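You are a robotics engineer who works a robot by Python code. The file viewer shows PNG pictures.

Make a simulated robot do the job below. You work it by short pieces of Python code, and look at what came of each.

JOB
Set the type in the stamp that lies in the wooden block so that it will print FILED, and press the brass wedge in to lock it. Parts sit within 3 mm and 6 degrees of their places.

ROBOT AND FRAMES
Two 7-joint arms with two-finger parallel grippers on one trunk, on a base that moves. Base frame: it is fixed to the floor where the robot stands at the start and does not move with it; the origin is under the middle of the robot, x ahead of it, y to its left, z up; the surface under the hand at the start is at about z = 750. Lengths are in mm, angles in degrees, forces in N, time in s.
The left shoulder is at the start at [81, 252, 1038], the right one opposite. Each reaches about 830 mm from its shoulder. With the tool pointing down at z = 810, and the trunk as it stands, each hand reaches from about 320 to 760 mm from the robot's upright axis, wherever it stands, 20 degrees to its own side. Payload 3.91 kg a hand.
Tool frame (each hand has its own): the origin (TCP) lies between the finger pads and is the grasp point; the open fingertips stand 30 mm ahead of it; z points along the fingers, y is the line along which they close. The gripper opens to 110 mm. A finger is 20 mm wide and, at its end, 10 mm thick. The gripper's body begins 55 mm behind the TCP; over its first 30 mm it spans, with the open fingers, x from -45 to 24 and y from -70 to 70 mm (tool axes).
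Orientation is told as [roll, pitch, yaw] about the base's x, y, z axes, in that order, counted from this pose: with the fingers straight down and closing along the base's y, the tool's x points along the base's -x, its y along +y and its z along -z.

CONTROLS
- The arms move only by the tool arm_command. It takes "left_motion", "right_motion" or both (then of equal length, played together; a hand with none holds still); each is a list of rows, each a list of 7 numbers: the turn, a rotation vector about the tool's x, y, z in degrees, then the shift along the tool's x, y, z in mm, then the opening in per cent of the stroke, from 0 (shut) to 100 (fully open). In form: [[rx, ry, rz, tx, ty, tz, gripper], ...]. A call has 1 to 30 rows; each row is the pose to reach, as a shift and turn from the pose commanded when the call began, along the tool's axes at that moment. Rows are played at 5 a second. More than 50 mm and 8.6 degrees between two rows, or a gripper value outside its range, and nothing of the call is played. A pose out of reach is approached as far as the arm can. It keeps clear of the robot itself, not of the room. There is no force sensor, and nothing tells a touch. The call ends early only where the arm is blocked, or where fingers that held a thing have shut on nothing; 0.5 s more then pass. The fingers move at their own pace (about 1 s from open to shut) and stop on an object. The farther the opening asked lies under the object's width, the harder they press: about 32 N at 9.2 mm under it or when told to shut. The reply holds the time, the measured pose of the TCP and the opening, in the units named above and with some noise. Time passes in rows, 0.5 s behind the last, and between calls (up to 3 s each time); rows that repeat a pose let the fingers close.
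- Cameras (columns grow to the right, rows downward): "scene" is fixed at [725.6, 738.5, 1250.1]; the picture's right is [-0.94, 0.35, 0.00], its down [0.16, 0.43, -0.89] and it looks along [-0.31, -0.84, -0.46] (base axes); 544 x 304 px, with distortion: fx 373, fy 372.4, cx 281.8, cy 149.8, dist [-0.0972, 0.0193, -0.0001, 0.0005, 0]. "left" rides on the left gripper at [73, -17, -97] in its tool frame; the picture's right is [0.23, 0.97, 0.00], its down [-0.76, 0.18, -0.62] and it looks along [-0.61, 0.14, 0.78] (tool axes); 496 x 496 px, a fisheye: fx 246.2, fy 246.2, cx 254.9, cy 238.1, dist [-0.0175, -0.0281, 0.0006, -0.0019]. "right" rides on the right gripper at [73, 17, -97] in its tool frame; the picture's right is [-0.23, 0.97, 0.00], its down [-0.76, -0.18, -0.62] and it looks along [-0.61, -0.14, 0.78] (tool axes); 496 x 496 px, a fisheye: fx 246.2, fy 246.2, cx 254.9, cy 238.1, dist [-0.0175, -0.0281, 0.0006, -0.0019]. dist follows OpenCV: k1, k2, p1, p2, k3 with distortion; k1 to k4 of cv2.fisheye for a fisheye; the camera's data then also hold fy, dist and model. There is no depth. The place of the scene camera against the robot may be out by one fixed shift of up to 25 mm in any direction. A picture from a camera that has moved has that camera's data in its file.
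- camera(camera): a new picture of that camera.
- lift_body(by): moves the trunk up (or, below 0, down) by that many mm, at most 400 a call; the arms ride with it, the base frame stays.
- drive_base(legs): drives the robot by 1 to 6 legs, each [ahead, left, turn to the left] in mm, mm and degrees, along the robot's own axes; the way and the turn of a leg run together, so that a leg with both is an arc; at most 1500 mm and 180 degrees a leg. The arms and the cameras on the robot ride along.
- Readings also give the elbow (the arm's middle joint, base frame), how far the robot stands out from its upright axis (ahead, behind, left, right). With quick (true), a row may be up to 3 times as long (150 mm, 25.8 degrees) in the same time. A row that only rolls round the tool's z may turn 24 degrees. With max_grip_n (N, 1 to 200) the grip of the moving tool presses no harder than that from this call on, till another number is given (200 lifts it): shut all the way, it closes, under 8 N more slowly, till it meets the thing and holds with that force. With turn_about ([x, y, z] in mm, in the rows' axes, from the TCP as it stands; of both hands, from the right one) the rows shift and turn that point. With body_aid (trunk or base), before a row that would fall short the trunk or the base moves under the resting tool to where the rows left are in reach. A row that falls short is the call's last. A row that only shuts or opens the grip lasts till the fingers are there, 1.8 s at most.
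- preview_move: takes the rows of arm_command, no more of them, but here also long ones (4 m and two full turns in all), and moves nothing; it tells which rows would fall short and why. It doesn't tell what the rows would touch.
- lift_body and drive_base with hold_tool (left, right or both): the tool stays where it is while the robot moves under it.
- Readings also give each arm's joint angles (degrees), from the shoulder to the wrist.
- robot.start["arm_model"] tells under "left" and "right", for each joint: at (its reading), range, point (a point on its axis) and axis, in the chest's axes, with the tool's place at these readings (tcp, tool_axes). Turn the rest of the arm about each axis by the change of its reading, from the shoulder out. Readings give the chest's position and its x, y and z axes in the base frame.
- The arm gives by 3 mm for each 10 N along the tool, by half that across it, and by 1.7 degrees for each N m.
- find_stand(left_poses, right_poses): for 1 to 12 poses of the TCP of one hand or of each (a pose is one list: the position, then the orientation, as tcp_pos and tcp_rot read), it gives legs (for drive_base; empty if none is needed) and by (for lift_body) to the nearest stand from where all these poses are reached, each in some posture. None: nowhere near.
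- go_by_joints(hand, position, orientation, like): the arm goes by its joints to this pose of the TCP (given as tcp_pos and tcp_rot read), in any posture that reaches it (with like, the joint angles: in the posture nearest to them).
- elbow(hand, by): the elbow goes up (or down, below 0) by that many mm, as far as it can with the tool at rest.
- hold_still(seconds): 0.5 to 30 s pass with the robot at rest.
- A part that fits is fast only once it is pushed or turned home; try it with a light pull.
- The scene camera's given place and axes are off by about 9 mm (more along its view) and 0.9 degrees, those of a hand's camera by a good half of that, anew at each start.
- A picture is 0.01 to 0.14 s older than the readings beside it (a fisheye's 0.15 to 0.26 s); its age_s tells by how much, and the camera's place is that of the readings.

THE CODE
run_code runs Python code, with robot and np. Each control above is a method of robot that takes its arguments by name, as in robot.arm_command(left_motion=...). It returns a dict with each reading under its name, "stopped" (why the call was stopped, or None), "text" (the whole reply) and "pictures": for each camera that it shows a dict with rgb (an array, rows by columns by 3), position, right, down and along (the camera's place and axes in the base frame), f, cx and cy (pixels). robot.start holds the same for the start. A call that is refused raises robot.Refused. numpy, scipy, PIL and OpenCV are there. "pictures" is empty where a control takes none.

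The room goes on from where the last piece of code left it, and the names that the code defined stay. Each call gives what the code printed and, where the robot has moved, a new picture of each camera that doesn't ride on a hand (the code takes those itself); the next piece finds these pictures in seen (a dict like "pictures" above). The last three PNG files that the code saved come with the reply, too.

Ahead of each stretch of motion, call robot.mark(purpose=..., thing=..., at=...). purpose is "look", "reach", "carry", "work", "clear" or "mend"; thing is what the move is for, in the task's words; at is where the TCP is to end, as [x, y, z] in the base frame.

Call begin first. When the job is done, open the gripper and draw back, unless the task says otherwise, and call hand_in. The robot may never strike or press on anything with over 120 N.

Request:
begin()

```text
The code runs in /workdir/runs/start0.
time_s: 0.0
left_tcp_pos: [454.1, 366.8, 1044.7]
left_tcp_rot: [0.1, 0.0, 0.1]
left_opening: 110.1
left_joint angles: [7.3, 122.8, 42.2, 105.2, 121.0, -92.5, 35.0]
left_elbow: [187.2, 521.7, 1204.9]
right_tcp_pos: [485.1, -109.5, 1060.1]
right_tcp_rot: [0.1, 0.0, -0.1]
right_opening: 110.1
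right_joint angles: [135.5, 25.2, -68.4, 94.6, -76.0, 115.2, -105.4]
right_elbow: [385.6, -369.1, 1112.5]
trunk travel left (down, up): [-299.0, 216.0]
robot x, y, heading: [-1.2, 0.1, 0.1]
stands out: [532.0, 316.0, 601.0, 442.0]
chest position: [65.5, -0.8, 1049.6]
chest axes: [[0.8322, 0.0, -0.5545], [0.0, 1.0, 0.0], [0.5545, 0.0, 0.8322]]
at 0 s; pictures: scene
```

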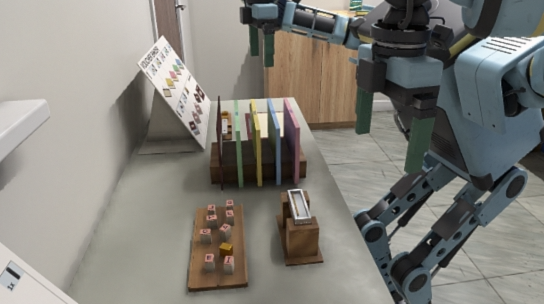

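```python
from PIL import Image
import cv2
print(robot.start.keys())
def save(p,name,s=2):
    im=Image.fromarray(p['rgb']); im=im.resize((im.width*s,im.height*s),Image.LANCZOS); im.save(name)
P={}
for c in ['scene','left','right']:
    r=robot.camera(camera=c); P[c]=r['pictures'][c]
    print({k:v for k,v in P[c].items() if k!='rgb'})
    save(P[c],c+'.png',3 if c=='scene' else 2)
print(robot.start['arm_model'])
```

```text
dict_keys(['stopped', 'text', 'time_s', 'left_tcp_pos', 'left_tcp_rot', 'left_opening', 'left_joint angles', 'left_elbow', 'right_tcp_pos', 'right_tcp_rot', 'right_opening', 'right_joint angles', 'right_elbow', 'trunk travel left (down, up)', 'robot x, y, heading', 'stands out', 'chest position', 'chest axes', 'pictures', 'arm_model'])
{'position': array([ 725.6,  738.5, 1250.1]), 'right': array([-0.9384,  0.3456,  0.    ]), 'down': array([ 0.1576,  0.4279, -0.89  ]), 'along': array([-0.3076, -0.8351, -0.456 ]), 'f': 373.0, 'cx': 281.8, 'cy': 149.8, 'fy': 372.4, 'dist': array([-0.0972,  0.0193, -0.0001,  0.0005,  0.    ]), 'model': 'radial', 'age_s': 0.016}
{'position': array([ 382.2,  348. , 1141.6]), 'right': array([-0.2291,  0.9734,  0.    ]), 'down': array([0.76  , 0.1788, 0.6248]), 'along': array([ 0.6082,  0.1431, -0.7807]), 'f': 246.2, 'cx': 254.9, 'cy': 238.1, 'fy': 246.2, 'dist': array([-0.0175, -0.0281,  0.0006, -0.0019]), 'model': 'fisheye', 'age_s': 0.18}
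{'position': array([ 412.7,  -93.1, 1157.2]), 'right': array([ 2.280e-01,  9.736e-01, -4.000e-04]), 'down': array([ 0.7616, -0.1781,  0.6231]), 'along': array([ 0.6066, -0.1423, -0.7822]), 'f': 246.2, 'cx': 254.9, 'cy': 238.1, 'fy': 246.2, 'dist': array([-0.0175, -0.0281,  0.0006, -0.0019]), 'model': 'fisheye', 'age_s': 0.191}
{'left': {'at': [7.34, 122.79, 42.25, 105.21, 121.01, -92.54, 35.0], 'range': [[-66.0, 170.0], [-23.0, 147.0], [-147.0, 147.0], [2.0, 144.0], [-164.0, 164.0], [-115.0, 115.0], [-172.0, 172.0]], 'point': [[20.0, 182.0, 0.0], [20.0, 252.0, 0.0], [13.1, 335.9, 53.6], [16.8, 520.8, 198.4], [84.6, 486.1, 267.4], [221.9, 366.6, 370.0], [252.4, 366.6, 324.3]], 'axis': [[0.0, -1.0, 0.0], [0.9918, 0.0, 0.1277], [0.0692, -0.8407, -0.5371], [0.7463, 0.4009, -0.5313], [-0.657, 0.5719, -0.4913], [-0.4761, -0.8199, -0.3178], [-0.5549, -0.0002, 0.8319]], 'slides': [False, False, False, False, False, False, False], 'tcp': [327.3, 366.7, 212.0], 'tool_axes': [[-0.8319, -0.0014, -0.5549], [-0.0013, 1.0, -0.0006], [0.5549, 0.0002, -0.8319]]}, 'right': {'at': [135.46, 25.17, -68.37, 94.57, -75.97, 115.16, -105.36], 'range': [[-66.0, 170.0], [-23.0, 147.0], [-147.0, 147.0], [2.0, 144.0], [-164.0, 164.0], [-115.0, 115.0], [-172.0, 172.0]], 'point': [[20.0, -182.0, 0.0], [20.0, -252.0, 0.0], [83.4, -294.5, 64.4], [231.7, -368.3, 230.9], [247.2, -293.2, 299.4], [239.6, -110.9, 401.1], [270.1, -110.9, 355.4]], 'axis': [[0.0, -1.0, 0.0], [0.7128, 0.0, -0.7014], [0.6348, -0.4253, 0.6451], [-0.7725, -0.3336, 0.5403], [-0.0361, 0.8726, 0.4872], [-0.8023, 0.2653, -0.5347], [0.5546, 0.0002, -0.8321]], 'slides': [False, False, False, False, False, False, False], 'tcp': [345.0, -110.9, 243.0], 'tool_axes': [[-0.8321, 0.0005, -0.5546], [0.0003, 1.0, 0.0005], [0.5546, 0.0002, -0.8321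]]}}
at 0 s; pictures: scene.png, left.png, right.png
```

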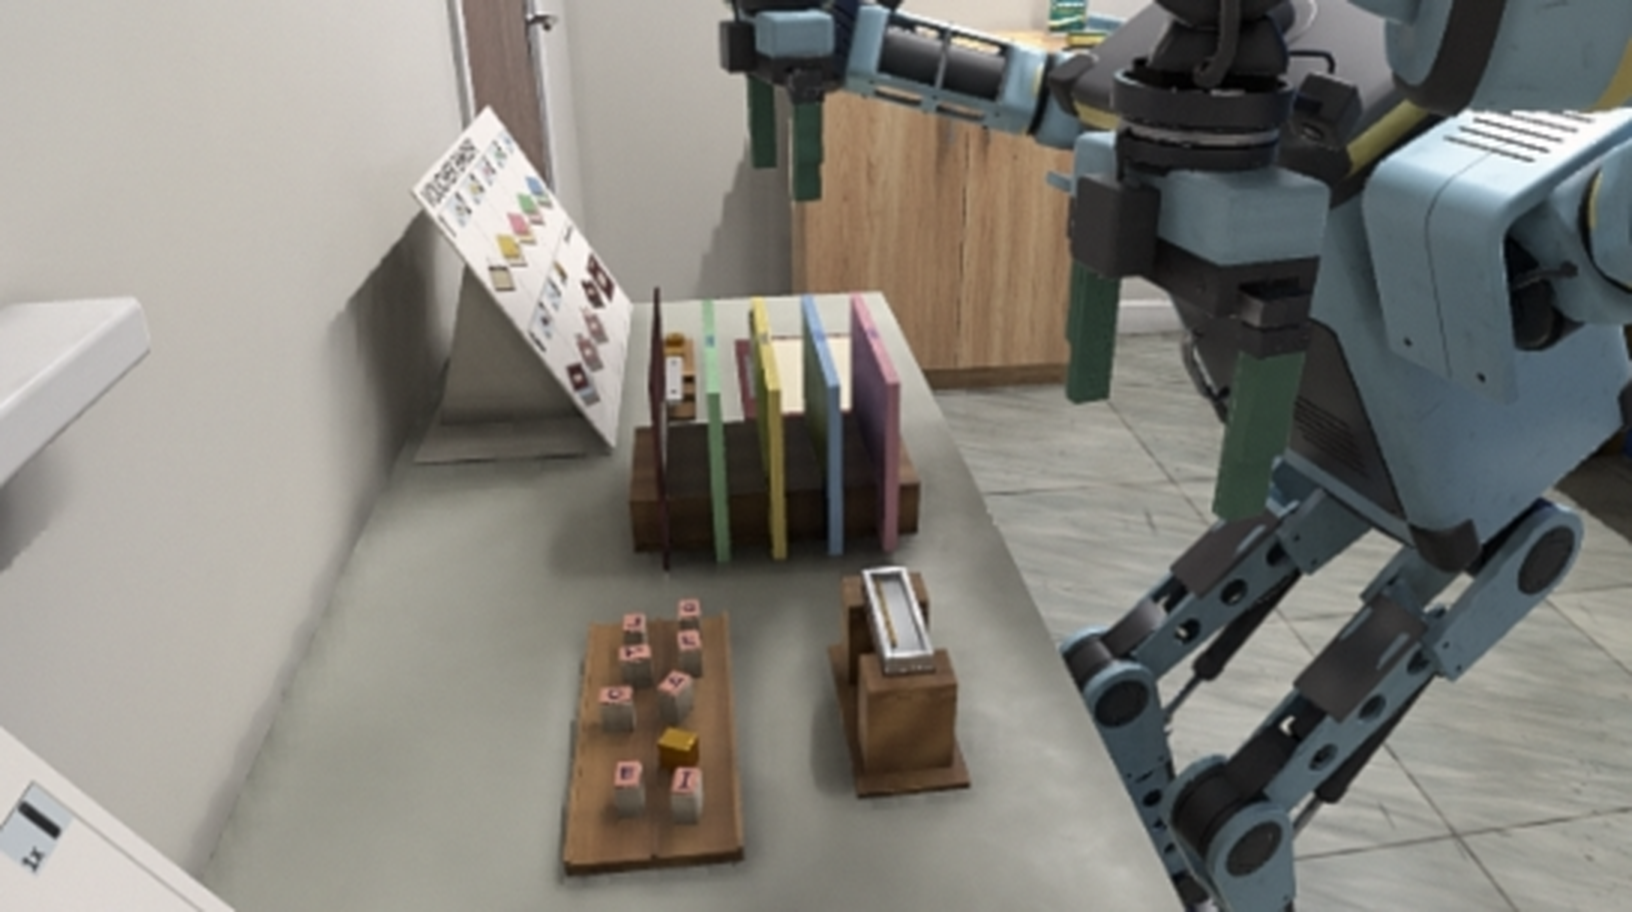

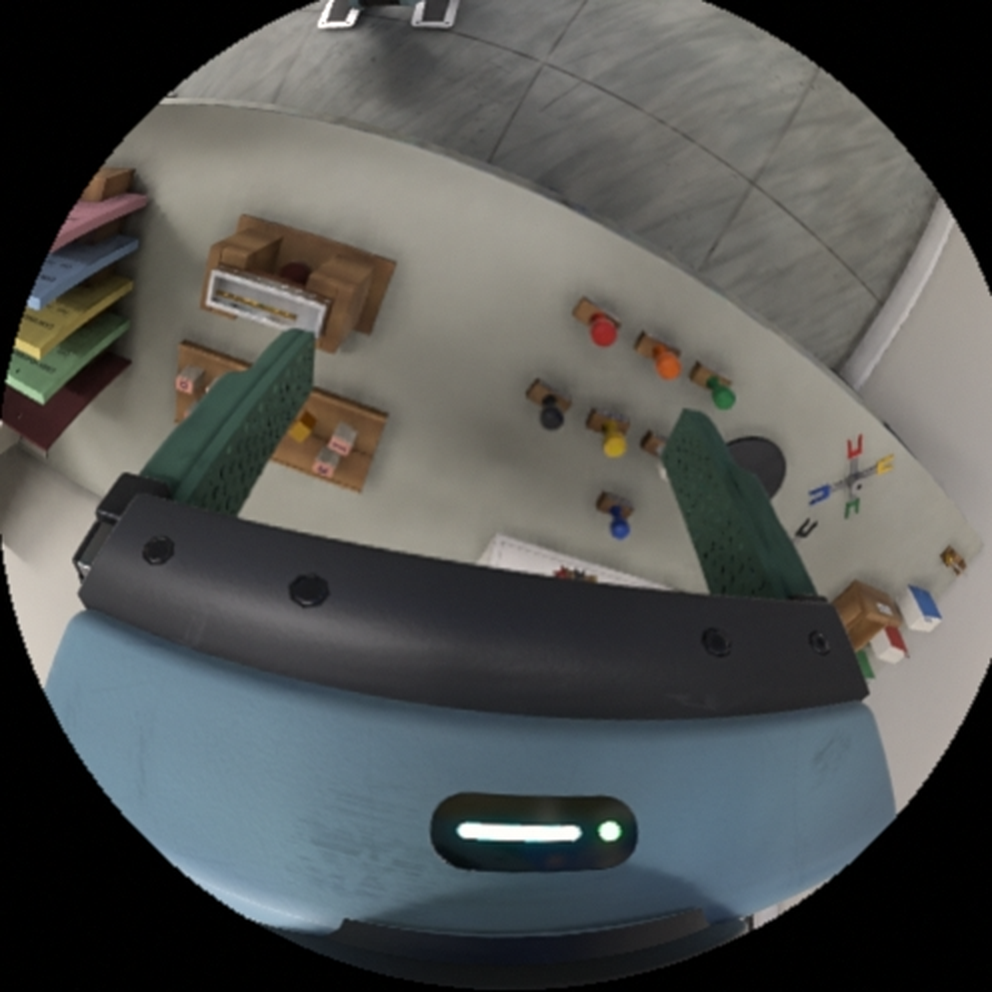

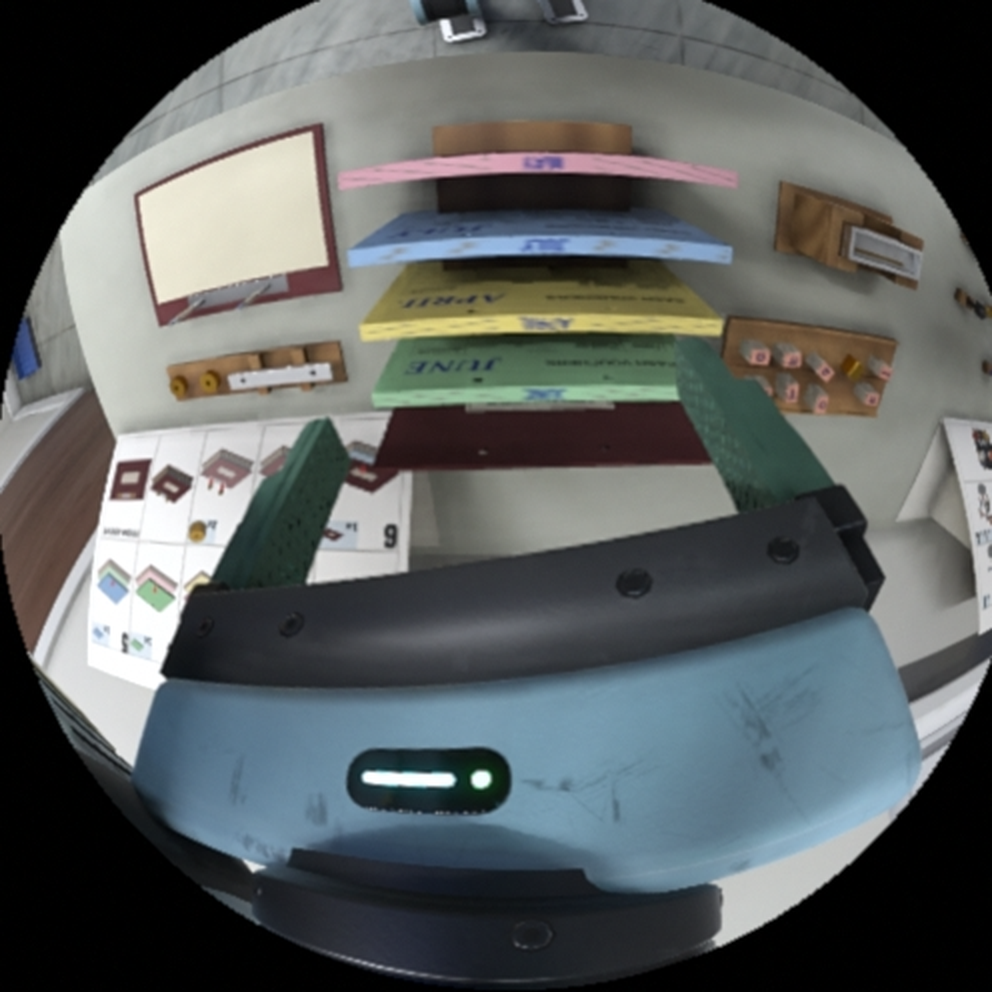

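```python
from scipy.spatial.transform import Rotation as Rot
from scipy.optimize import least_squares
def camR(p): return np.array([p['right'],p['down'],p['along']],float)
def proj(p,X):
    X=np.asarray(X,float); sh=X.shape[:-1]; Xc=(X.reshape(-1,3)-p['position'])@camR(p).T
    d=p['dist']
    if p['model']=='fisheye':
        r=np.hypot(Xc[:,0],Xc[:,1]); th=np.arctan2(r,Xc[:,2])
        td=th*(1+d[0]*th**2+d[1]*th**4+d[2]*th**6+d[3]*th**8)
        s=td/np.maximum(r,1e-9); x=Xc[:,0]*s; y=Xc[:,1]*s
    else:
        a=Xc[:,0]/Xc[:,2]; b=Xc[:,1]/Xc[:,2]; r2=a*a+b*b
        k=1+d[0]*r2+d[1]*r2**2+d[4]*r2**3
        x=a*k+2*d[2]*a*b+d[3]*(r2+2*a*a); y=b*k+d[2]*(r2+2*b*b)+2*d[3]*a*b
    return np.stack([p['f']*x+p['cx'],p['fy']*y+p['cy']],-1).reshape(sh+(2,))
def ray(p,uv):
    K=np.array([[p['f'],0,p['cx']],[0,p['fy'],p['cy']],[0,0,1]])
    uv=np.array(uv,float).reshape(1,1,2)
    if p['model']=='fisheye':
        x=(uv[0,0,0]-p['cx'])/p['f']; y=(uv[0,0,1]-p['cy'])/p['fy']; td=np.hypot(x,y); th=td; d=p['dist']
        for i in range(30):
            th=th-(th*(1+d[0]*th**2+d[1]*th**4+d[2]*th**6+d[3]*th**8)-td)/(1+3*d[0]*th**2+5*d[1]*th**4+7*d[2]*th**6+9*d[3]*th**8)
        v=np.array([x/max(td,1e-9)*np.sin(th),y/max(td,1e-9)*np.sin(th),np.cos(th)])
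    else:
        n=cv2.undistortPoints(uv,K,p['dist'])[0,0]; v=np.array([n[0],n[1],1.])
    v=camR(p).T@v; return v/np.linalg.norm(v)
def onz(p,uv,z):
    v=ray(p,uv); return p['position']+v*(z-p['position'][2])/v[2]
def tri(obs):
    A=np.zeros((3,3)); b=np.zeros(3)
    for p,uv in obs:
        v=ray(p,uv); M=np.eye(3)-np.outer(v,v); A+=M; b+=M@p['position']
    X=np.linalg.solve(A,b)
    return X,[np.round(proj(p,X)-uv,1) for p,uv in obs]
def crop(p,x0,y0,x1,y1,s,name=None,grid=10):
    im=cv2.resize(p['rgb'][y0:y1,x0:x1],None,fx=s,fy=s,interpolation=cv2.INTER_CUBIC).copy()
    if grid:
        for x in range((x0//grid+1)*grid,x1,grid):
            X=int((x-x0+.5)*s); cv2.line(im,(X,0),(X,8),(255,255,0),1); cv2.putText(im,str(x),(X-12,20),0,.35,(255,255,0),1)
        for y in range((y0//grid+1)*grid,y1,grid):
            Y=int((y-y0+.5)*s); cv2.line(im,(0,Y),(8,Y),(255,255,0),1); cv2.putText(im,str(y),(10,Y+4),0,.35,(255,255,0),1)
    if name: Image.fromarray(im).save(name)
    return im
def ortho(p,z,x0,x1,y0,y1,s,name=None,grid=20):
    # seen from above, x up, y left
    xs=x1-(np.arange(int((x1-x0)*s))+.5)/s; ys=y1-(np.arange(int((y1-y0)*s))+.5)/s
    G=np.stack(list(np.meshgrid(xs,ys,indexing='ij'))+[np.full((len(xs),len(ys)),float(z))],-1)
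    uv=proj(p,G).astype(np.float32)
    im=cv2.remap(p['rgb'],uv[...,0],uv[...,1],cv2.INTER_CUBIC)
    if grid:
        for x in range(int(x0//grid+1)*grid,int(x1),grid):
            Y=int((x1-x)*s); cv2.line(im,(0,Y),(10,Y),(0,255,255),1); cv2.putText(im,str(x),(12,Y+4),0,.4,(0,255,255),1)
            for y in range(int(y0//grid+1)*grid,int(y1),grid):
                cv2.circle(im,(int((y1-y)*s),Y),1,(0,255,255),-1)
        for y in range(int(y0//grid+1)*grid,int(y1),grid):
            X=int((y1-y)*s); cv2.line(im,(X,0),(X,10),(0,255,255),1); cv2.putText(im,str(y),(X-12,22),0,.4,(0,255,255),1)
    if name: Image.fromarray(im).save(name)
    return im
def snap(c,n=6):
    ps=[robot.camera(camera=c)['pictures'][c] for i in range(n)]
    p=dict(ps[-1]); p['rgb']=np.clip(np.mean([q['rgb'].astype(float) for q in ps],0)+.5,0,255).astype(np.uint8)
    for k in ['position','right','down','along']: p[k]=np.mean([q[k] for q in ps],0)
    return p
S0=snap('scene'); L0=snap('left'); R0=snap('right')
crop(S0,175,180,335,300,8,'a.png'); crop(L0,75,95,215,255,7,'b.png'); crop(R0,350,80,480,220,7,'c.png')
print(robot.camera(camera='left')['text'])
```

```text
taken
at 0 s; pictures: a.png, b.png, c.png
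```

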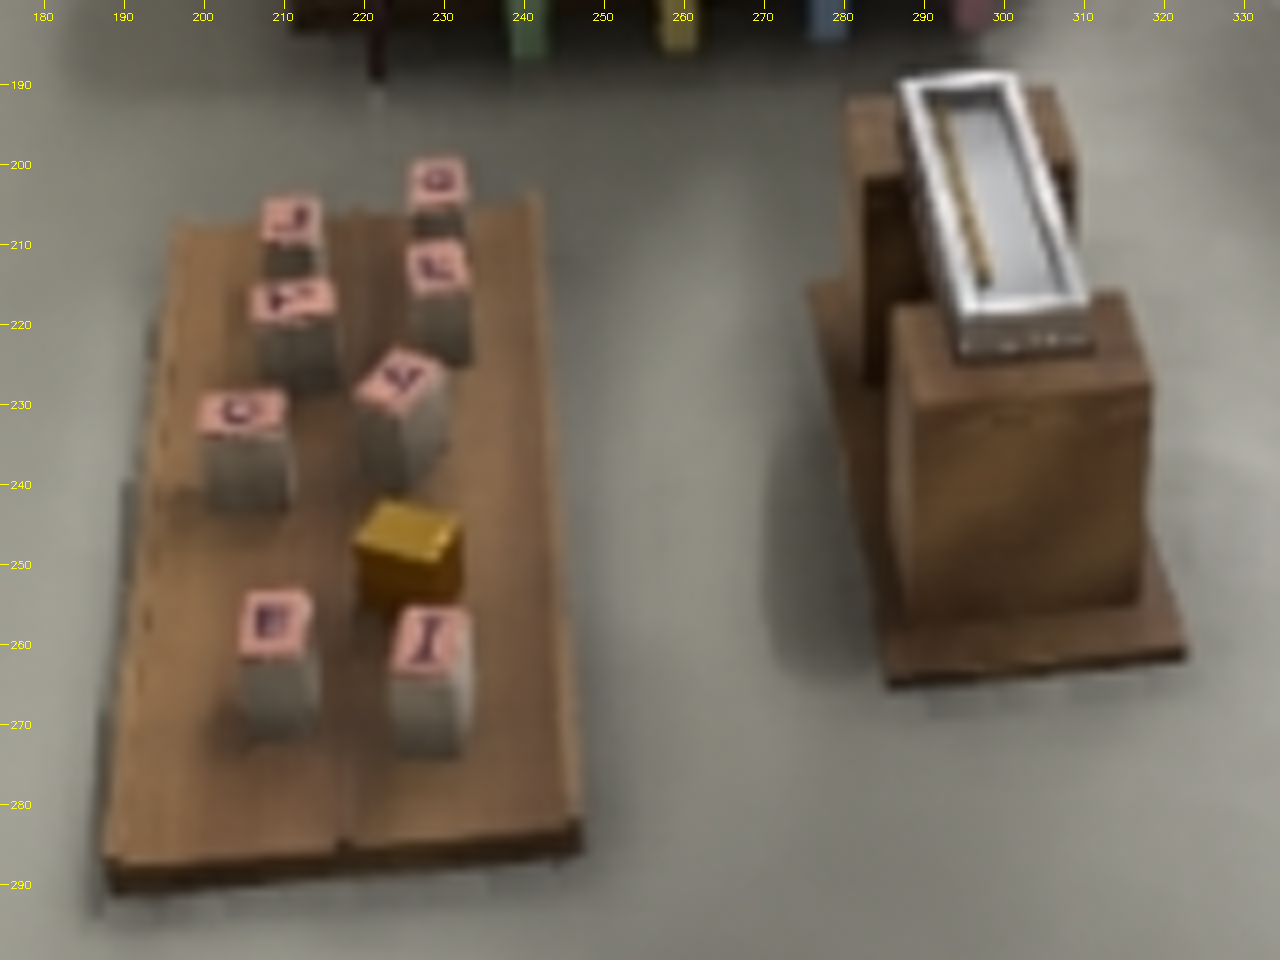

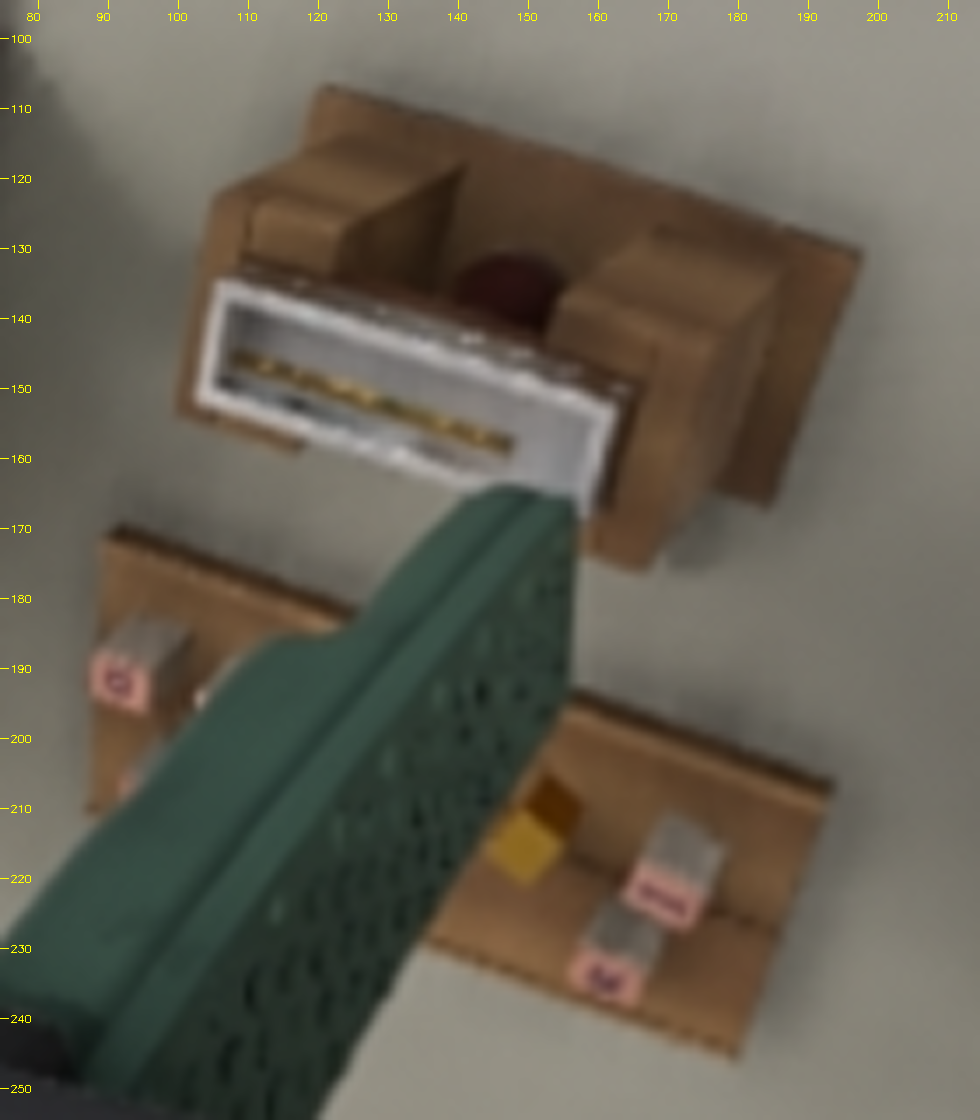

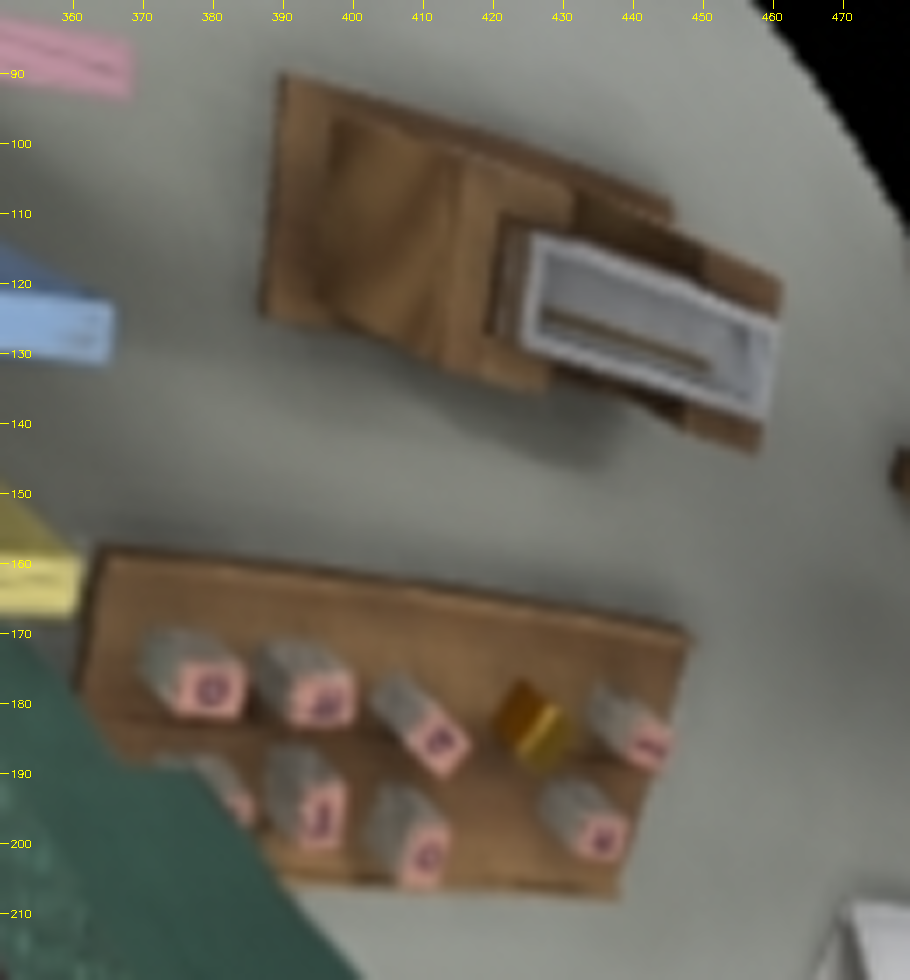

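```python
def A(x,y): return (175+x/8-.5,180+y/8-.5)
def B(x,y): return (75+x/7-.5,95+y/7-.5)
def C(x,y): return (350+x/7-.5,80+y/7-.5)
pts={
'O':[(S0,A(437,180)),(L0,B(120,682)),(R0,C(212,690))],
'I':[(S0,A(431,640)),(L0,B(665,897)),(R0,C(648,745))],
'E':[(S0,A(274,622)),(L0,B(605,977)),(R0,C(602,838))],
'W':[(S0,A(408,531)),(L0,B(527,848)),(R0,C(549,740))],
'st -x-y':[(S0,A(1014,72)),(L0,B(220,279)),(R0,C(532,230))],
'st +x-y':[(S0,A(900,79)),(L0,B(196,404)),(R0,C(520,345))],
'st -x+y':[(S0,A(1088,305)),(L0,B(618,403)),(R0,C(780,322))],
'st +x+y':[(S0,A(957,312)),(R0,C(765,420))],
'base -x+y':[(S0,A(1187,648)),(L0,B(863,254))],
'base +x+y':[(S0,A(886,678)),(L0,B(772,506))],
'tray -x+y':[(S0,A(580,818)),(L0,B(833,790)),(R0,C(692,636))],
'tray +x+y':[(S0,A(104,858)),(L0,B(738,1060)),(R0,C(618,900))],
}
for k,o in pts.items():
    X,e=tri(o); print(k,X.round(1),e)
    if len(o)==3: print('    LR',tri(o[1:]))
```

```text
O [611.6  88.2 793.3] [array([-2.9, -0.2]), array([-0.6, -2. ]), array([ 1.7, -1.3])]
    LR (array([616.90455174,  86.83066425, 789.73260507]), [array([ 0. , -0.6]), array([0.1, 0.6])])
I [651.  252.4 790. ] [array([-3.1, -0.3]), array([-0.2, -2.5]), array([ 1.4, -0.3])]
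    LR (array([656.12080902, 252.34248069, 786.90171066]), [array([ 0.1, -1.3]), array([0.3, 1.1])])
E [681.3 236.3 791. ] [array([-2.6, -0.5]), array([-0. , -2.2]), array([ 1.1, -0.2])]
    LR (array([685.50579045, 235.96837082, 789.0591331 ]), [array([ 0.1, -1.1]), array([0.3, 1. ])])
W [647.  211.9 785.8] [array([-2.9, -0.2]), array([-0.3, -2.3]), array([ 1.4, -0.5])]
    LR (array([651.97775958, 211.52972703, 782.77286364]), [array([ 0.1, -1. ]), array([0.2, 0.9])])
st -x-y [480.  157.8 838.8] [array([-4.6,  0.5]), array([-0.1, -3.2]), array([ 2.4, -2. ])]
    LR (array([485.42486924, 155.58490331, 834.67443802]), [array([ 0. , -0.6]), array([0.1, 0.5])])
st +x-y [507.7 151.9 839.9] [array([-4.3,  0.3]), array([-0.2, -3.2]), array([ 2.4, -1.8])]
    LR (array([513.2264712 , 149.90789724, 836.08450848]), [array([ 0.1, -0.8]), array([0.2, 0.7])])
st -x+y [499.3 250.5 838.1] [array([-4.2,  0.4]), array([ 0.4, -3. ]), array([ 1.7, -1.1])]
    LR (array([503.93743863, 249.24517316, 834.6240304 ]), [array([ 0.1, -0.8]), array([0.1, 0.6])])
st +x+y [524.7 241.9 837.4] [array([-2.8,  0.1]), array([ 0.7, -2.4])]
base -x+y [483.9 285.5 765.4] [array([-2.5, -1.5]), array([ 2.8, -1.9])]
base +x+y [550.4 271.2 765.4] [array([-1.8, -1.4]), array([ 2. , -1.5])]
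tray -x+y [628.5 290.1 764.5] [array([-2.7,  0.2]), array([-0.5, -1.5]), array([ 1.1, -0.7])]
    LR (array([633.08064408, 290.69066901, 760.65273012]), [array([ 0. , -0.5]), array([0.1, 0.4])])
tray +x+y [724.8 270.1 767.7] [array([-2. , -0.4]), array([-0.1, -1.6]), array([ 0.8, -0.1])]
    LR (array([728.40947913, 270.15812859, 765.83601789]), [array([ 0.1, -0.9]), array([0.2, 0.7])])
at 0 s; pictures: none, as the robot has not moved
```

```python
S0=snap('scene',20); L0=snap('left',12); R0=snap('right',12)
ortho(S0,790,580,730,60,290,5,'a.png'); ortho(R0,788,580,730,60,290,5,'b.png')
a=ortho(L0,835,460,560,120,280,6); b=ortho(R0,835,460,560,120,280,6); c=ortho(S0,838,460,560,120,280,6)
Image.fromarray(np.vstack([a,b,c])).save('c.png')
```

```text
at 0 s; pictures: a.png, b.png, c.png
```

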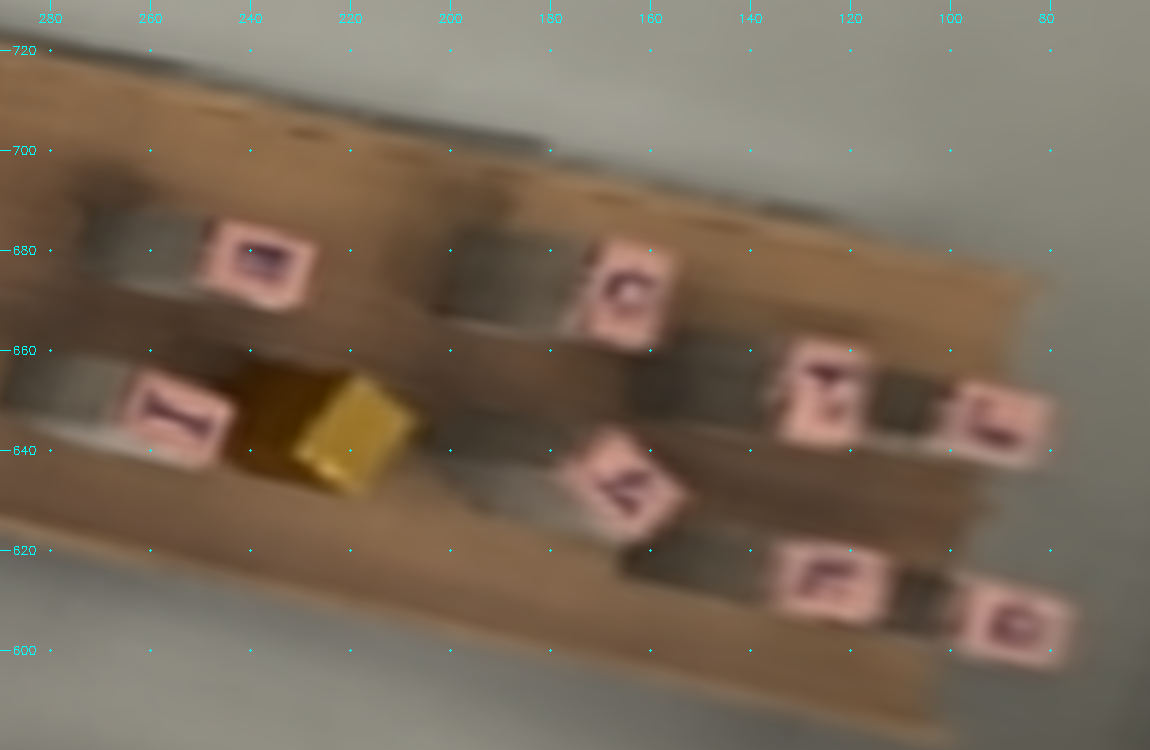

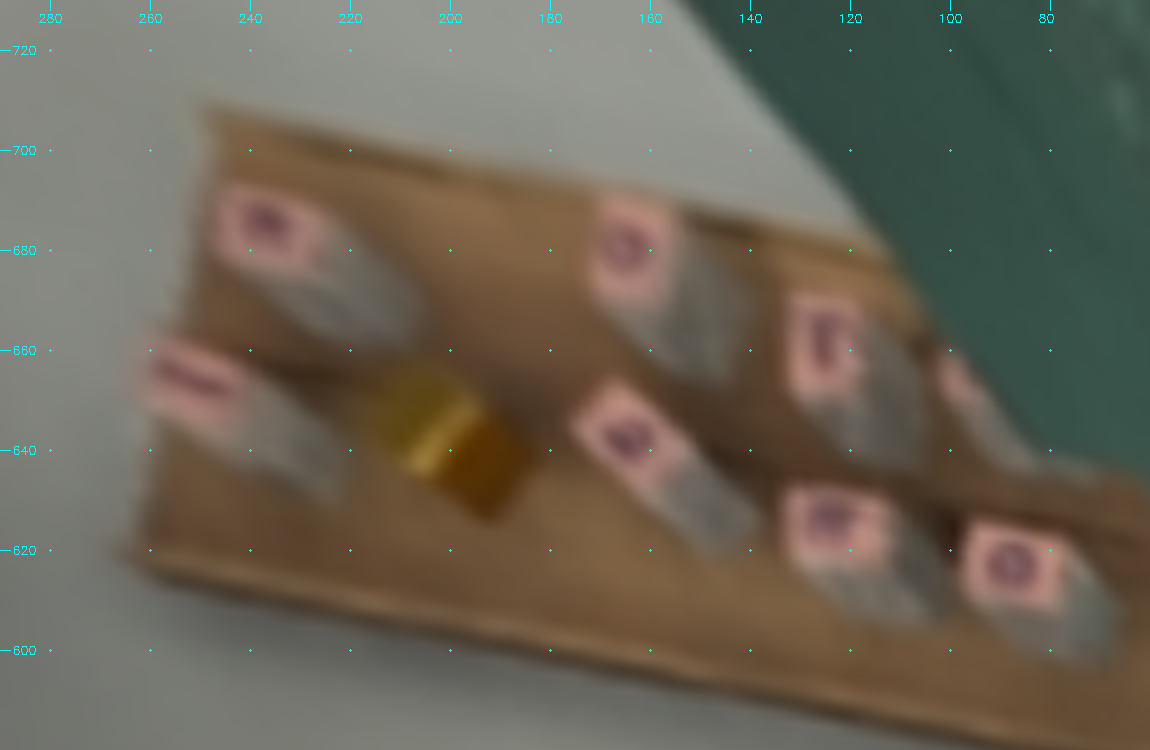

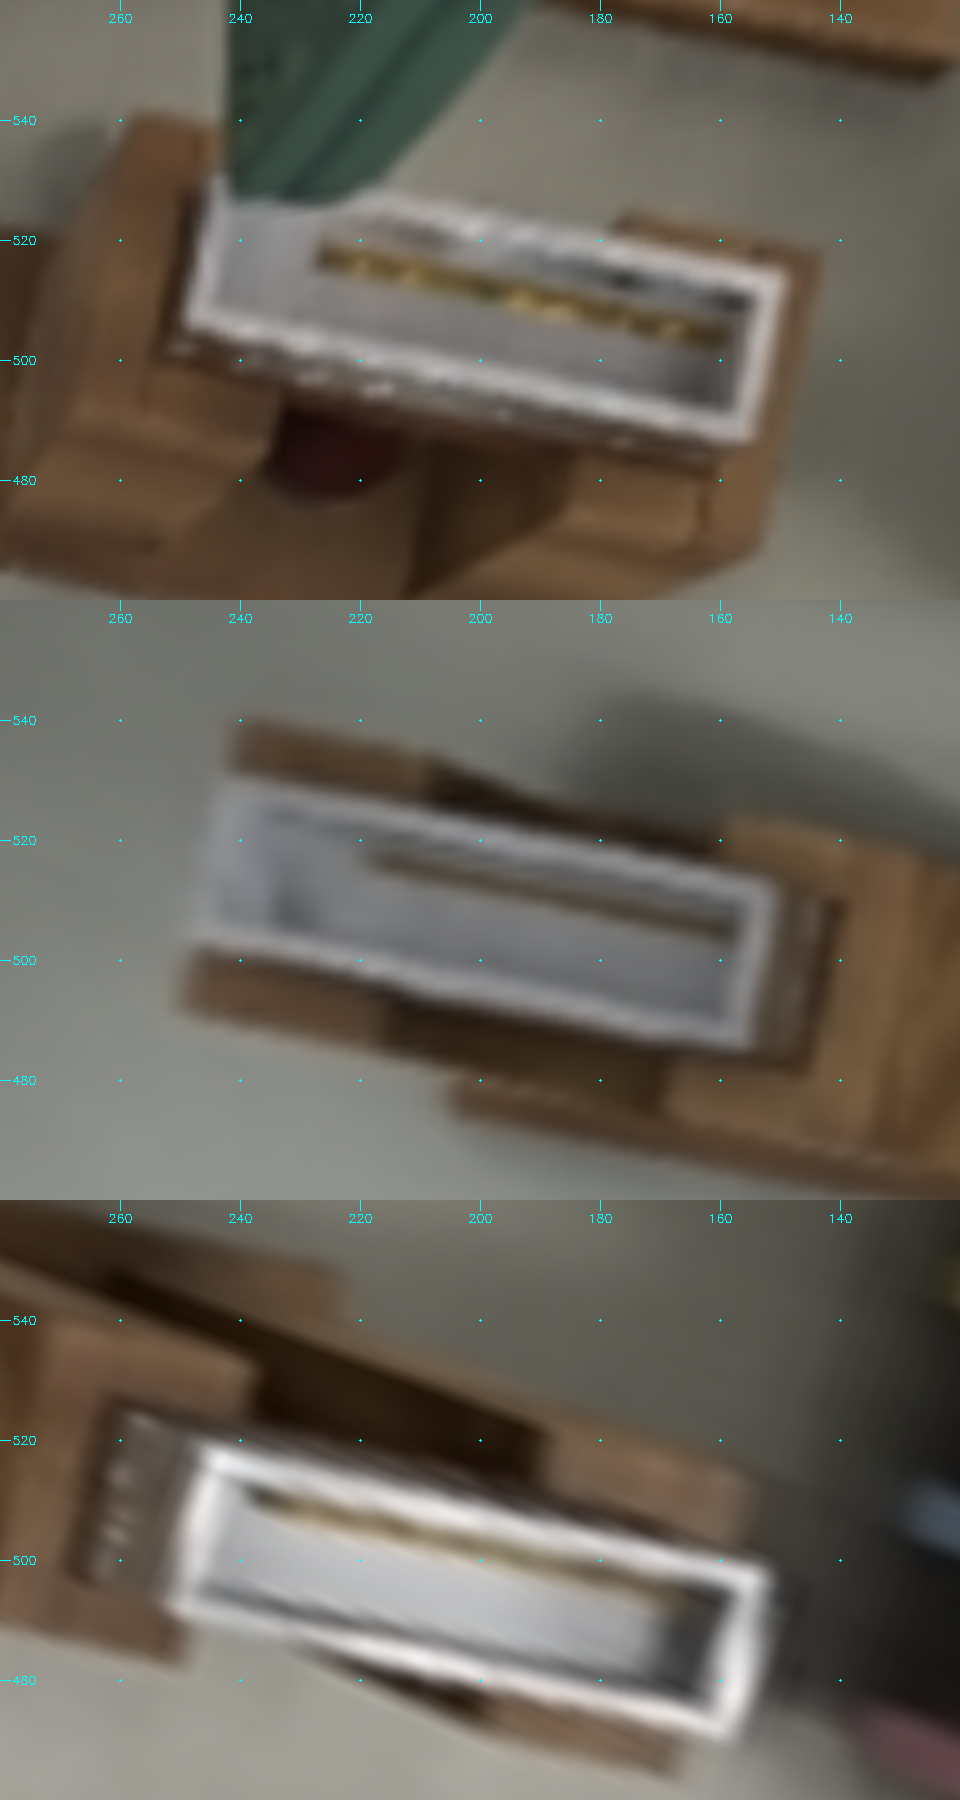

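```python
s3=lambda x,y:(x/3-.5,y/3-.5); s2=lambda x,y:(x/2-.5,y/2-.5)
for k,o in {'pink':[(S0,s3(893,382)),(R0,s2(738,180))],'blue':[(S0,s3(835,385)),(R0,s2(731,252)),(L0,s2(35,300))],'yellow':[(S0,s3(775,390)),(R0,s2(722,327)),(L0,s2(27,350))],'green':[(S0,s3(714,395)),(L0,s2(35,398))],'red':[(S0,s3(662,400)),(L0,s2(45,450))],'redbot':[(S0,s3(666,570)),(L0,s2(131,362))]}.items():
    print(k,tri(o))
crop(L0,0,70,110,250,6,'a.png'); crop(S0,190,85,320,200,8,'b.png'); crop(S0,340,10,460,185,6,'c.png')
```

```text
pink (array([433.65336215,  21.80513479, 911.80562805]), [array([-3.7,  0.2]), array([ 1.8, -6.9])])
blue (array([475.78064323,  11.95981183, 913.26846939]), [array([-3.5, -0.5]), array([ 2. , -5.1]), array([ 0.2, -1.2])])
yellow (array([5.17363433e+02, 4.10870166e-01, 9.16717526e+02]), [array([-2.7, -2.9]), array([ 0.5, -4.9]), array([ 2.2, -1.3])])
green (array([559.8358298 ,   1.45947302, 918.08149171]), [array([-0.8, -2.3]), array([ 2., -2.])])
red (array([600.98372507,  14.5140804 , 928.42637964]), [array([-1.1, -3.3]), array([ 2.7, -2.7])])
redbot (array([606.92493393,   5.09485782, 775.28864449]), [array([-0.7, -1.1]), array([ 1. , -0.9])])
at 0 s; pictures: a.png, b.png, c.png
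```

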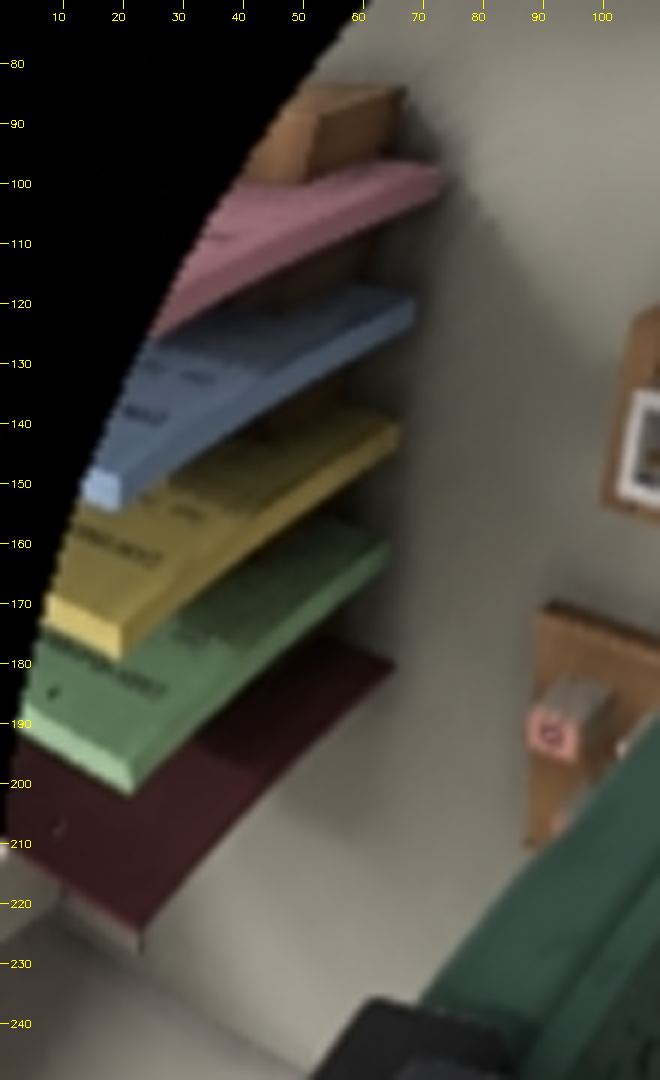

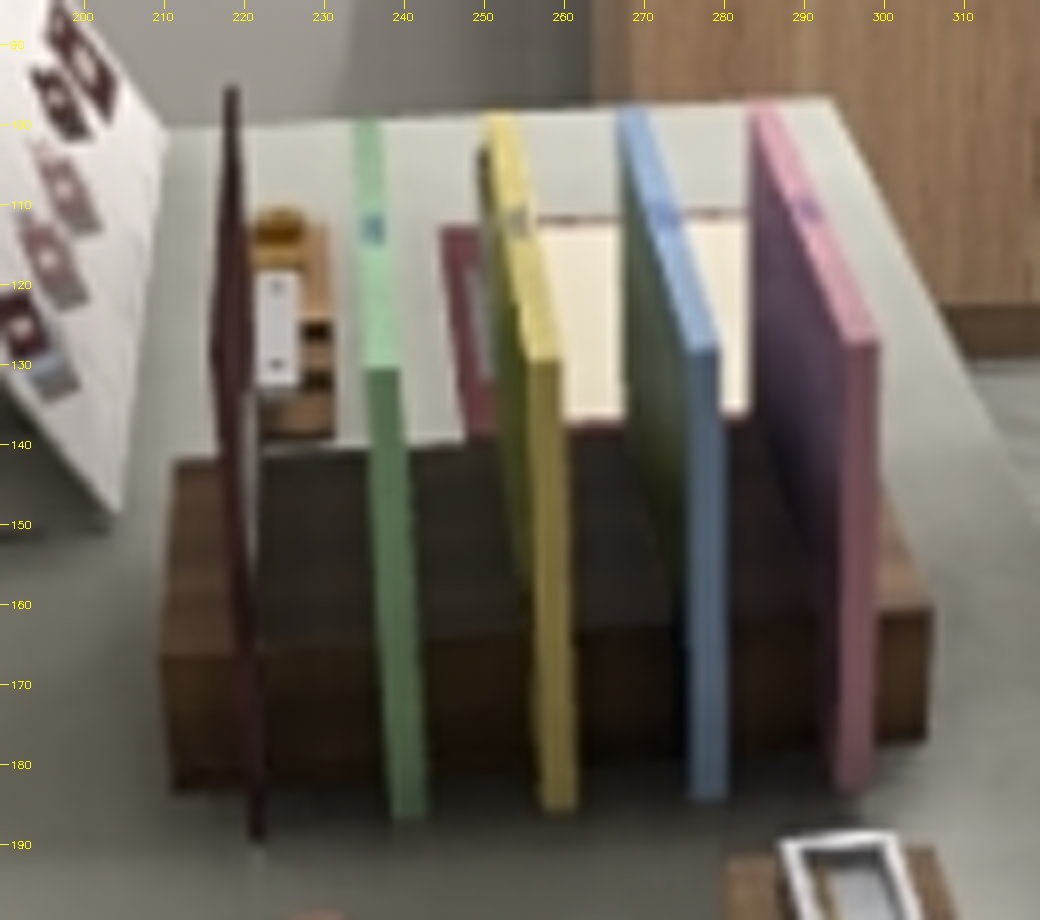

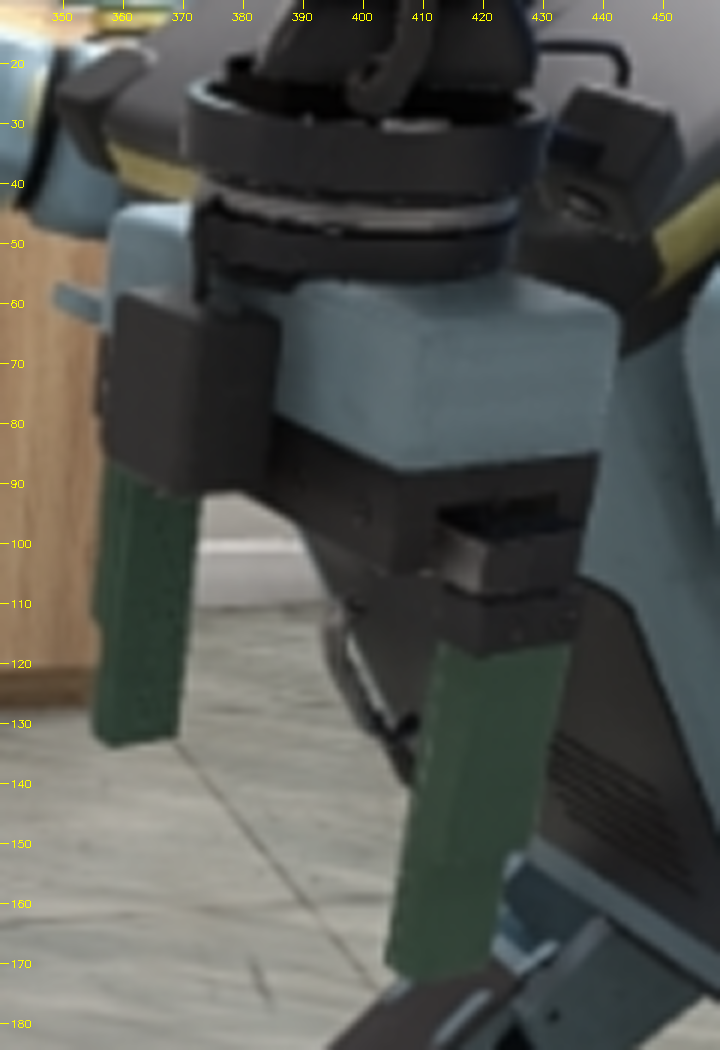

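```python
RZ0=np.diag([-1.,1,-1])
def Rtool(rpy): return Rot.from_euler('xyz',rpy,degrees=True).as_matrix()@RZ0
def rpy_of(R): return Rot.from_matrix(R@RZ0).as_euler('xyz',degrees=True)
CAMP=np.array([73.,-17,-97])
cmd={'p':np.array(robot.start['left_tcp_pos'],float),'rpy':np.array([0.,0,0]),'g':100.}
def mkrows(poses):
    Rc=Rtool(cmd['rpy']); rows=[]
    for q in poses:
        rv=Rot.from_matrix(Rc.T@Rtool(q[3:6])).as_rotvec(degrees=True)
        rows.append([float(v) for v in list(rv)+list(Rc.T@(np.array(q[:3])-cmd['p']))+[np.clip(q[6],0,100)]])
    return rows
def cur(): return np.array(list(cmd['p'])+list(cmd['rpy'])+[cmd['g']])
def W(p,yaw,mm,roll=0,pitch=0): return np.array(list(p)+[roll,pitch,yaw,mm/1.1],float)
def plan(wps,v=32.,w=7.5,blend=25.,nmin=2):
    # polyline with rounded corners, eased at both ends
    Q=[cur()]+[np.array(q,float) for q in wps]
    dist=lambda a,b:max(np.linalg.norm(a[:3]-b[:3])/v,np.linalg.norm(a[3:6]-b[3:6])/w,1e-6)
    D=[Q[0]]
    for i in range(1,len(Q)-1):
        la=np.linalg.norm(Q[i][:3]-Q[i-1][:3]); lb=np.linalg.norm(Q[i][:3]-Q[i+1][:3])
        a=Q[i]+(Q[i-1]-Q[i])*min(.45,blend/max(la,1e-6)); b=Q[i]+(Q[i+1]-Q[i])*min(.45,blend/max(lb,1e-6))
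        for t in np.linspace(0,1,12): D.append((1-t)**2*a+2*t*(1-t)*Q[i]+t*t*b)
    D.append(Q[-1]); D=np.array(D)
    s=np.r_[0,np.cumsum([dist(D[i],D[i+1]) for i in range(len(D)-1)])]
    n=nmin
    while True:
        k=np.arange(n); sp=np.minimum(1,np.minimum(k+1,n-k)/2.5)
        if sp.sum()>=s[-1]: break
        n+=1
    u=np.cumsum(sp)/sp.sum()*s[-1]
    return [np.array([np.interp(x,s,D[:,j]) for j in range(7)]) for x in u]
LOG=[]
def play(poses,**kw):
    r=robot.arm_command(left_motion=mkrows(poses),**kw)
    q=poses[-1]; cmd['p']=np.array(q[:3]); cmd['rpy']=np.array(q[3:6]); cmd['g']=q[6]
    LOG.append((cur(),r)); global last; last=r
    print('rows',len(poses),'stopped',r['stopped'],'t',r['time_s'],'| cmd',cur().round(1),'| meas',r['left_tcp_pos'],r['left_tcp_rot'],r['left_opening'],'| j',r['left_joint angles'])
    if r['stopped']: print(r['text'])
    return r
pv=[W([560,178,892],-8,110),W([622,124,850],-8,30),W([622,124,808],-8,30),W([622,124,900],-8,30),W([500,165,900],-101,30),W([500,165,870],-101,30),W([500,165,900],-101,30),W([655,252,850],-101,30),W([655,252,850],-170,30)]
print(robot.preview_move(left_motion=mkrows(pv))['text'])
```

```text
left hand would fall short: row 2, 3, 4, 5, 8, 9 (row 2: joint 2 at its end (1 is at the shoulder); short by 81.0 mm and 0.0 degrees; another posture of the arm reaches the last pose; with body_aid the robot looks for a place from which the rows are in reach)
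at 0 s; pictures: scene
```

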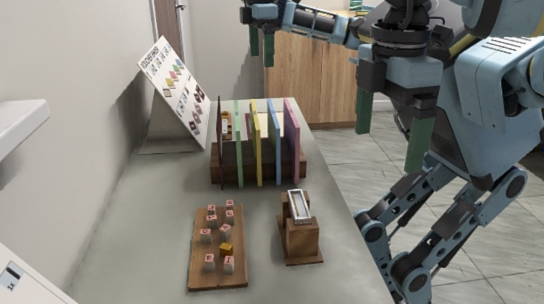

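```python
AM=robot.start['arm_model']['left']
def fk(q,chest=None):
    chest=chest or robot.start
    R=np.eye(3); t=np.zeros(3); pts=[]
    for i in range(7):
        a=np.array(AM['axis'][i]); p=np.array(AM['point'][i]); pts.append(R@p+t)
        Ri=Rot.from_rotvec(a/np.linalg.norm(a)*np.radians(q[i]-AM['at'][i])).as_matrix()
        t=t+R@(p-Ri@p); R=R@Ri
    Cc=np.array(chest['chest axes']).T; c=np.array(chest['chest position'])
    return c+Cc@(R@np.array(AM['tcp'])+t), Cc@R@np.array(AM['tool_axes']).T, [c+Cc@p for p in pts]
print(fk(robot.start['left_joint angles']))
rng=np.array(AM['range'])
def ik(p,rpy,q0,w=0.02):
    Rt=Rtool(rpy)
    def f(q):
        a,R,_=fk(q); return np.r_[a-p,Rot.from_matrix(Rt.T@R).as_rotvec(degrees=True)*5,w*(q-q0)]
    s=least_squares(f,np.clip(q0,rng[:,0]+1,rng[:,1]-1),bounds=(rng[:,0],rng[:,1]))
    return s.x,np.linalg.norm(s.fun[:6])
tg=[([560,178,892],-8),([622,124,808],-8),([650,90,808],-8),([650,90,900],-8),([685,236,808],-12),([680,165,808],-100),([500,165,900],-101),([510,235,865],-101)]
for q0 in [np.array(robot.start['left_joint angles']),np.array([100,40,-60,80,-70,90,0.]),np.array([100,40,-60,80,110,-90,0.])]:
    print()
    for p,y in tg:
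        q,e=ik(np.array(p),[0,0,y],q0); print(p,y,q.round(0),round(e,1),fk(q)[2][3].round(0))
print(robot.find_stand(left_poses=[p+[0,0,y] for p,y in tg])['text'])
```

```text
(array([ 455.56364233,  366.00893076, 1044.07340854]), array([[-9.99998506e-01, -1.91729480e-03, -1.90296515e-04],
       [-1.90288399e-03,  9.99999149e-01,  2.52909703e-04],
       [ 1.90095096e-04,  2.75511982e-04, -9.99999325e-01]]), [array([  82.144,  181.2  , 1038.51 ]), array([  82.144,  251.2  , 1038.51 ]), array([ 106.16333189,  335.09056656, 1086.9383357 ]), array([ 189.63964602,  519.97606601, 1205.3375147 ]), array([ 284.36739135,  485.31687547, 1225.02452454]), array([ 455.5917567 ,  365.89887747, 1234.00532876]), array([ 455.595327  ,  365.90179159, 1179.06152332])])

[560, 178, 892] -8 [-36. 147.  68.  93. 107. -79.  47.] 0.0 [ 361.  409. 1132.]
[622, 124, 808] -8 [-61. 147.  90.  88.  86. -81.  47.] 55.5 [ 377.  407. 1015.]
[650, 90, 808] -8 [-61. 147.  90.  88.  85. -77.  47.] 92.4 [ 377.  407. 1015.]
[650, 90, 900] -8 [-51. 147.  90.  88.  93. -83.  47.] 92.6 [ 376.  407. 1065.]
[685, 236, 808] -12 [-60. 147.  90.  68.  87. -83.  23.] 37.1 [ 377.  407. 1018.]
[680, 165, 808] -100 [-60. 147.  90.  77.  86. -80. -56.] 66.7 [ 377.  407. 1017.]
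[500, 165, 900] -101 [-25. 146.  59. 107. 112. -72. -38.] 0.0 [ 339.  414. 1176.]
[510, 235, 865] -101 [-26. 138.  52. 107. 108. -69. -46.] 0.0 [ 319.  455. 1157.]

[560, 178, 892] -8 [ 118.   34.  -75.   93.  -94.  102. -131.] 0.0 [ 373.  415. 1020.]
[622, 124, 808] -8 [ 116.   21.  -84.   71.  -98.   91. -138.] 0.0 [402. 340. 999.]
[650, 90, 808] -8 [ 117.   11.  -85.   57.  -97.   89. -143.] 0.0 [ 413.  287. 1004.]
[650, 90, 900] -8 [ 125.   11.  -81.   56.  -94.   98. -143.] 0.0 [ 414.  285. 1049.]
[685, 236, 808] -12 [ 117.   23.  -84.   51.  -97.   89. -164.] 0.0 [ 399.  352. 1006.]
[680, 165, 808] -100 [ 114.   15.  -76.   50. -104.   93.  113.] 0.0 [408. 310. 991.]
[500, 165, 900] -101 [113.  36. -68. 107. -93. 108. 147.] 0.0 [364. 427. 999.]
[510, 235, 865] -101 [106.  46. -64. 107. -98. 106. 137.] 0.0 [327. 470. 974.]

[560, 178, 892] -8 [ 116.   34.  -71.   93.   84. -104.   49.] 0.0 [ 373.  412. 1008.]
[622, 124, 808] -8 [112.  20. -78.  71.  77. -94.  41.] 0.0 [400. 338. 982.]
[650, 90, 808] -8 [115.  11. -80.  57.  79. -92.  37.] 0.0 [411. 286. 994.]
[650, 90, 900] -8 [123.  11. -78.  56.  83. -99.  37.] 0.0 [ 415.  284. 1043.]
[685, 236, 808] -12 [116.  22. -79.  51.  80. -91.  15.] 0.0 [399. 351. 999.]
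[680, 165, 808] -100 [117.  16. -83.  50.  82. -90. -66.] 0.0 [ 409.  312. 1004.]
[500, 165, 900] -101 [ 116.   37.  -71.  107.   88. -106.  -33.] 0.0 [ 363.  430. 1009.]
[510, 235, 865] -101 [ 111.   47.  -70.  107.   84. -102.  -43.] 0.0 [326. 475. 993.]
legs: [[150.0, 0.0, 0.0]]
by: 0.0
at 0 s; pictures: scene
```

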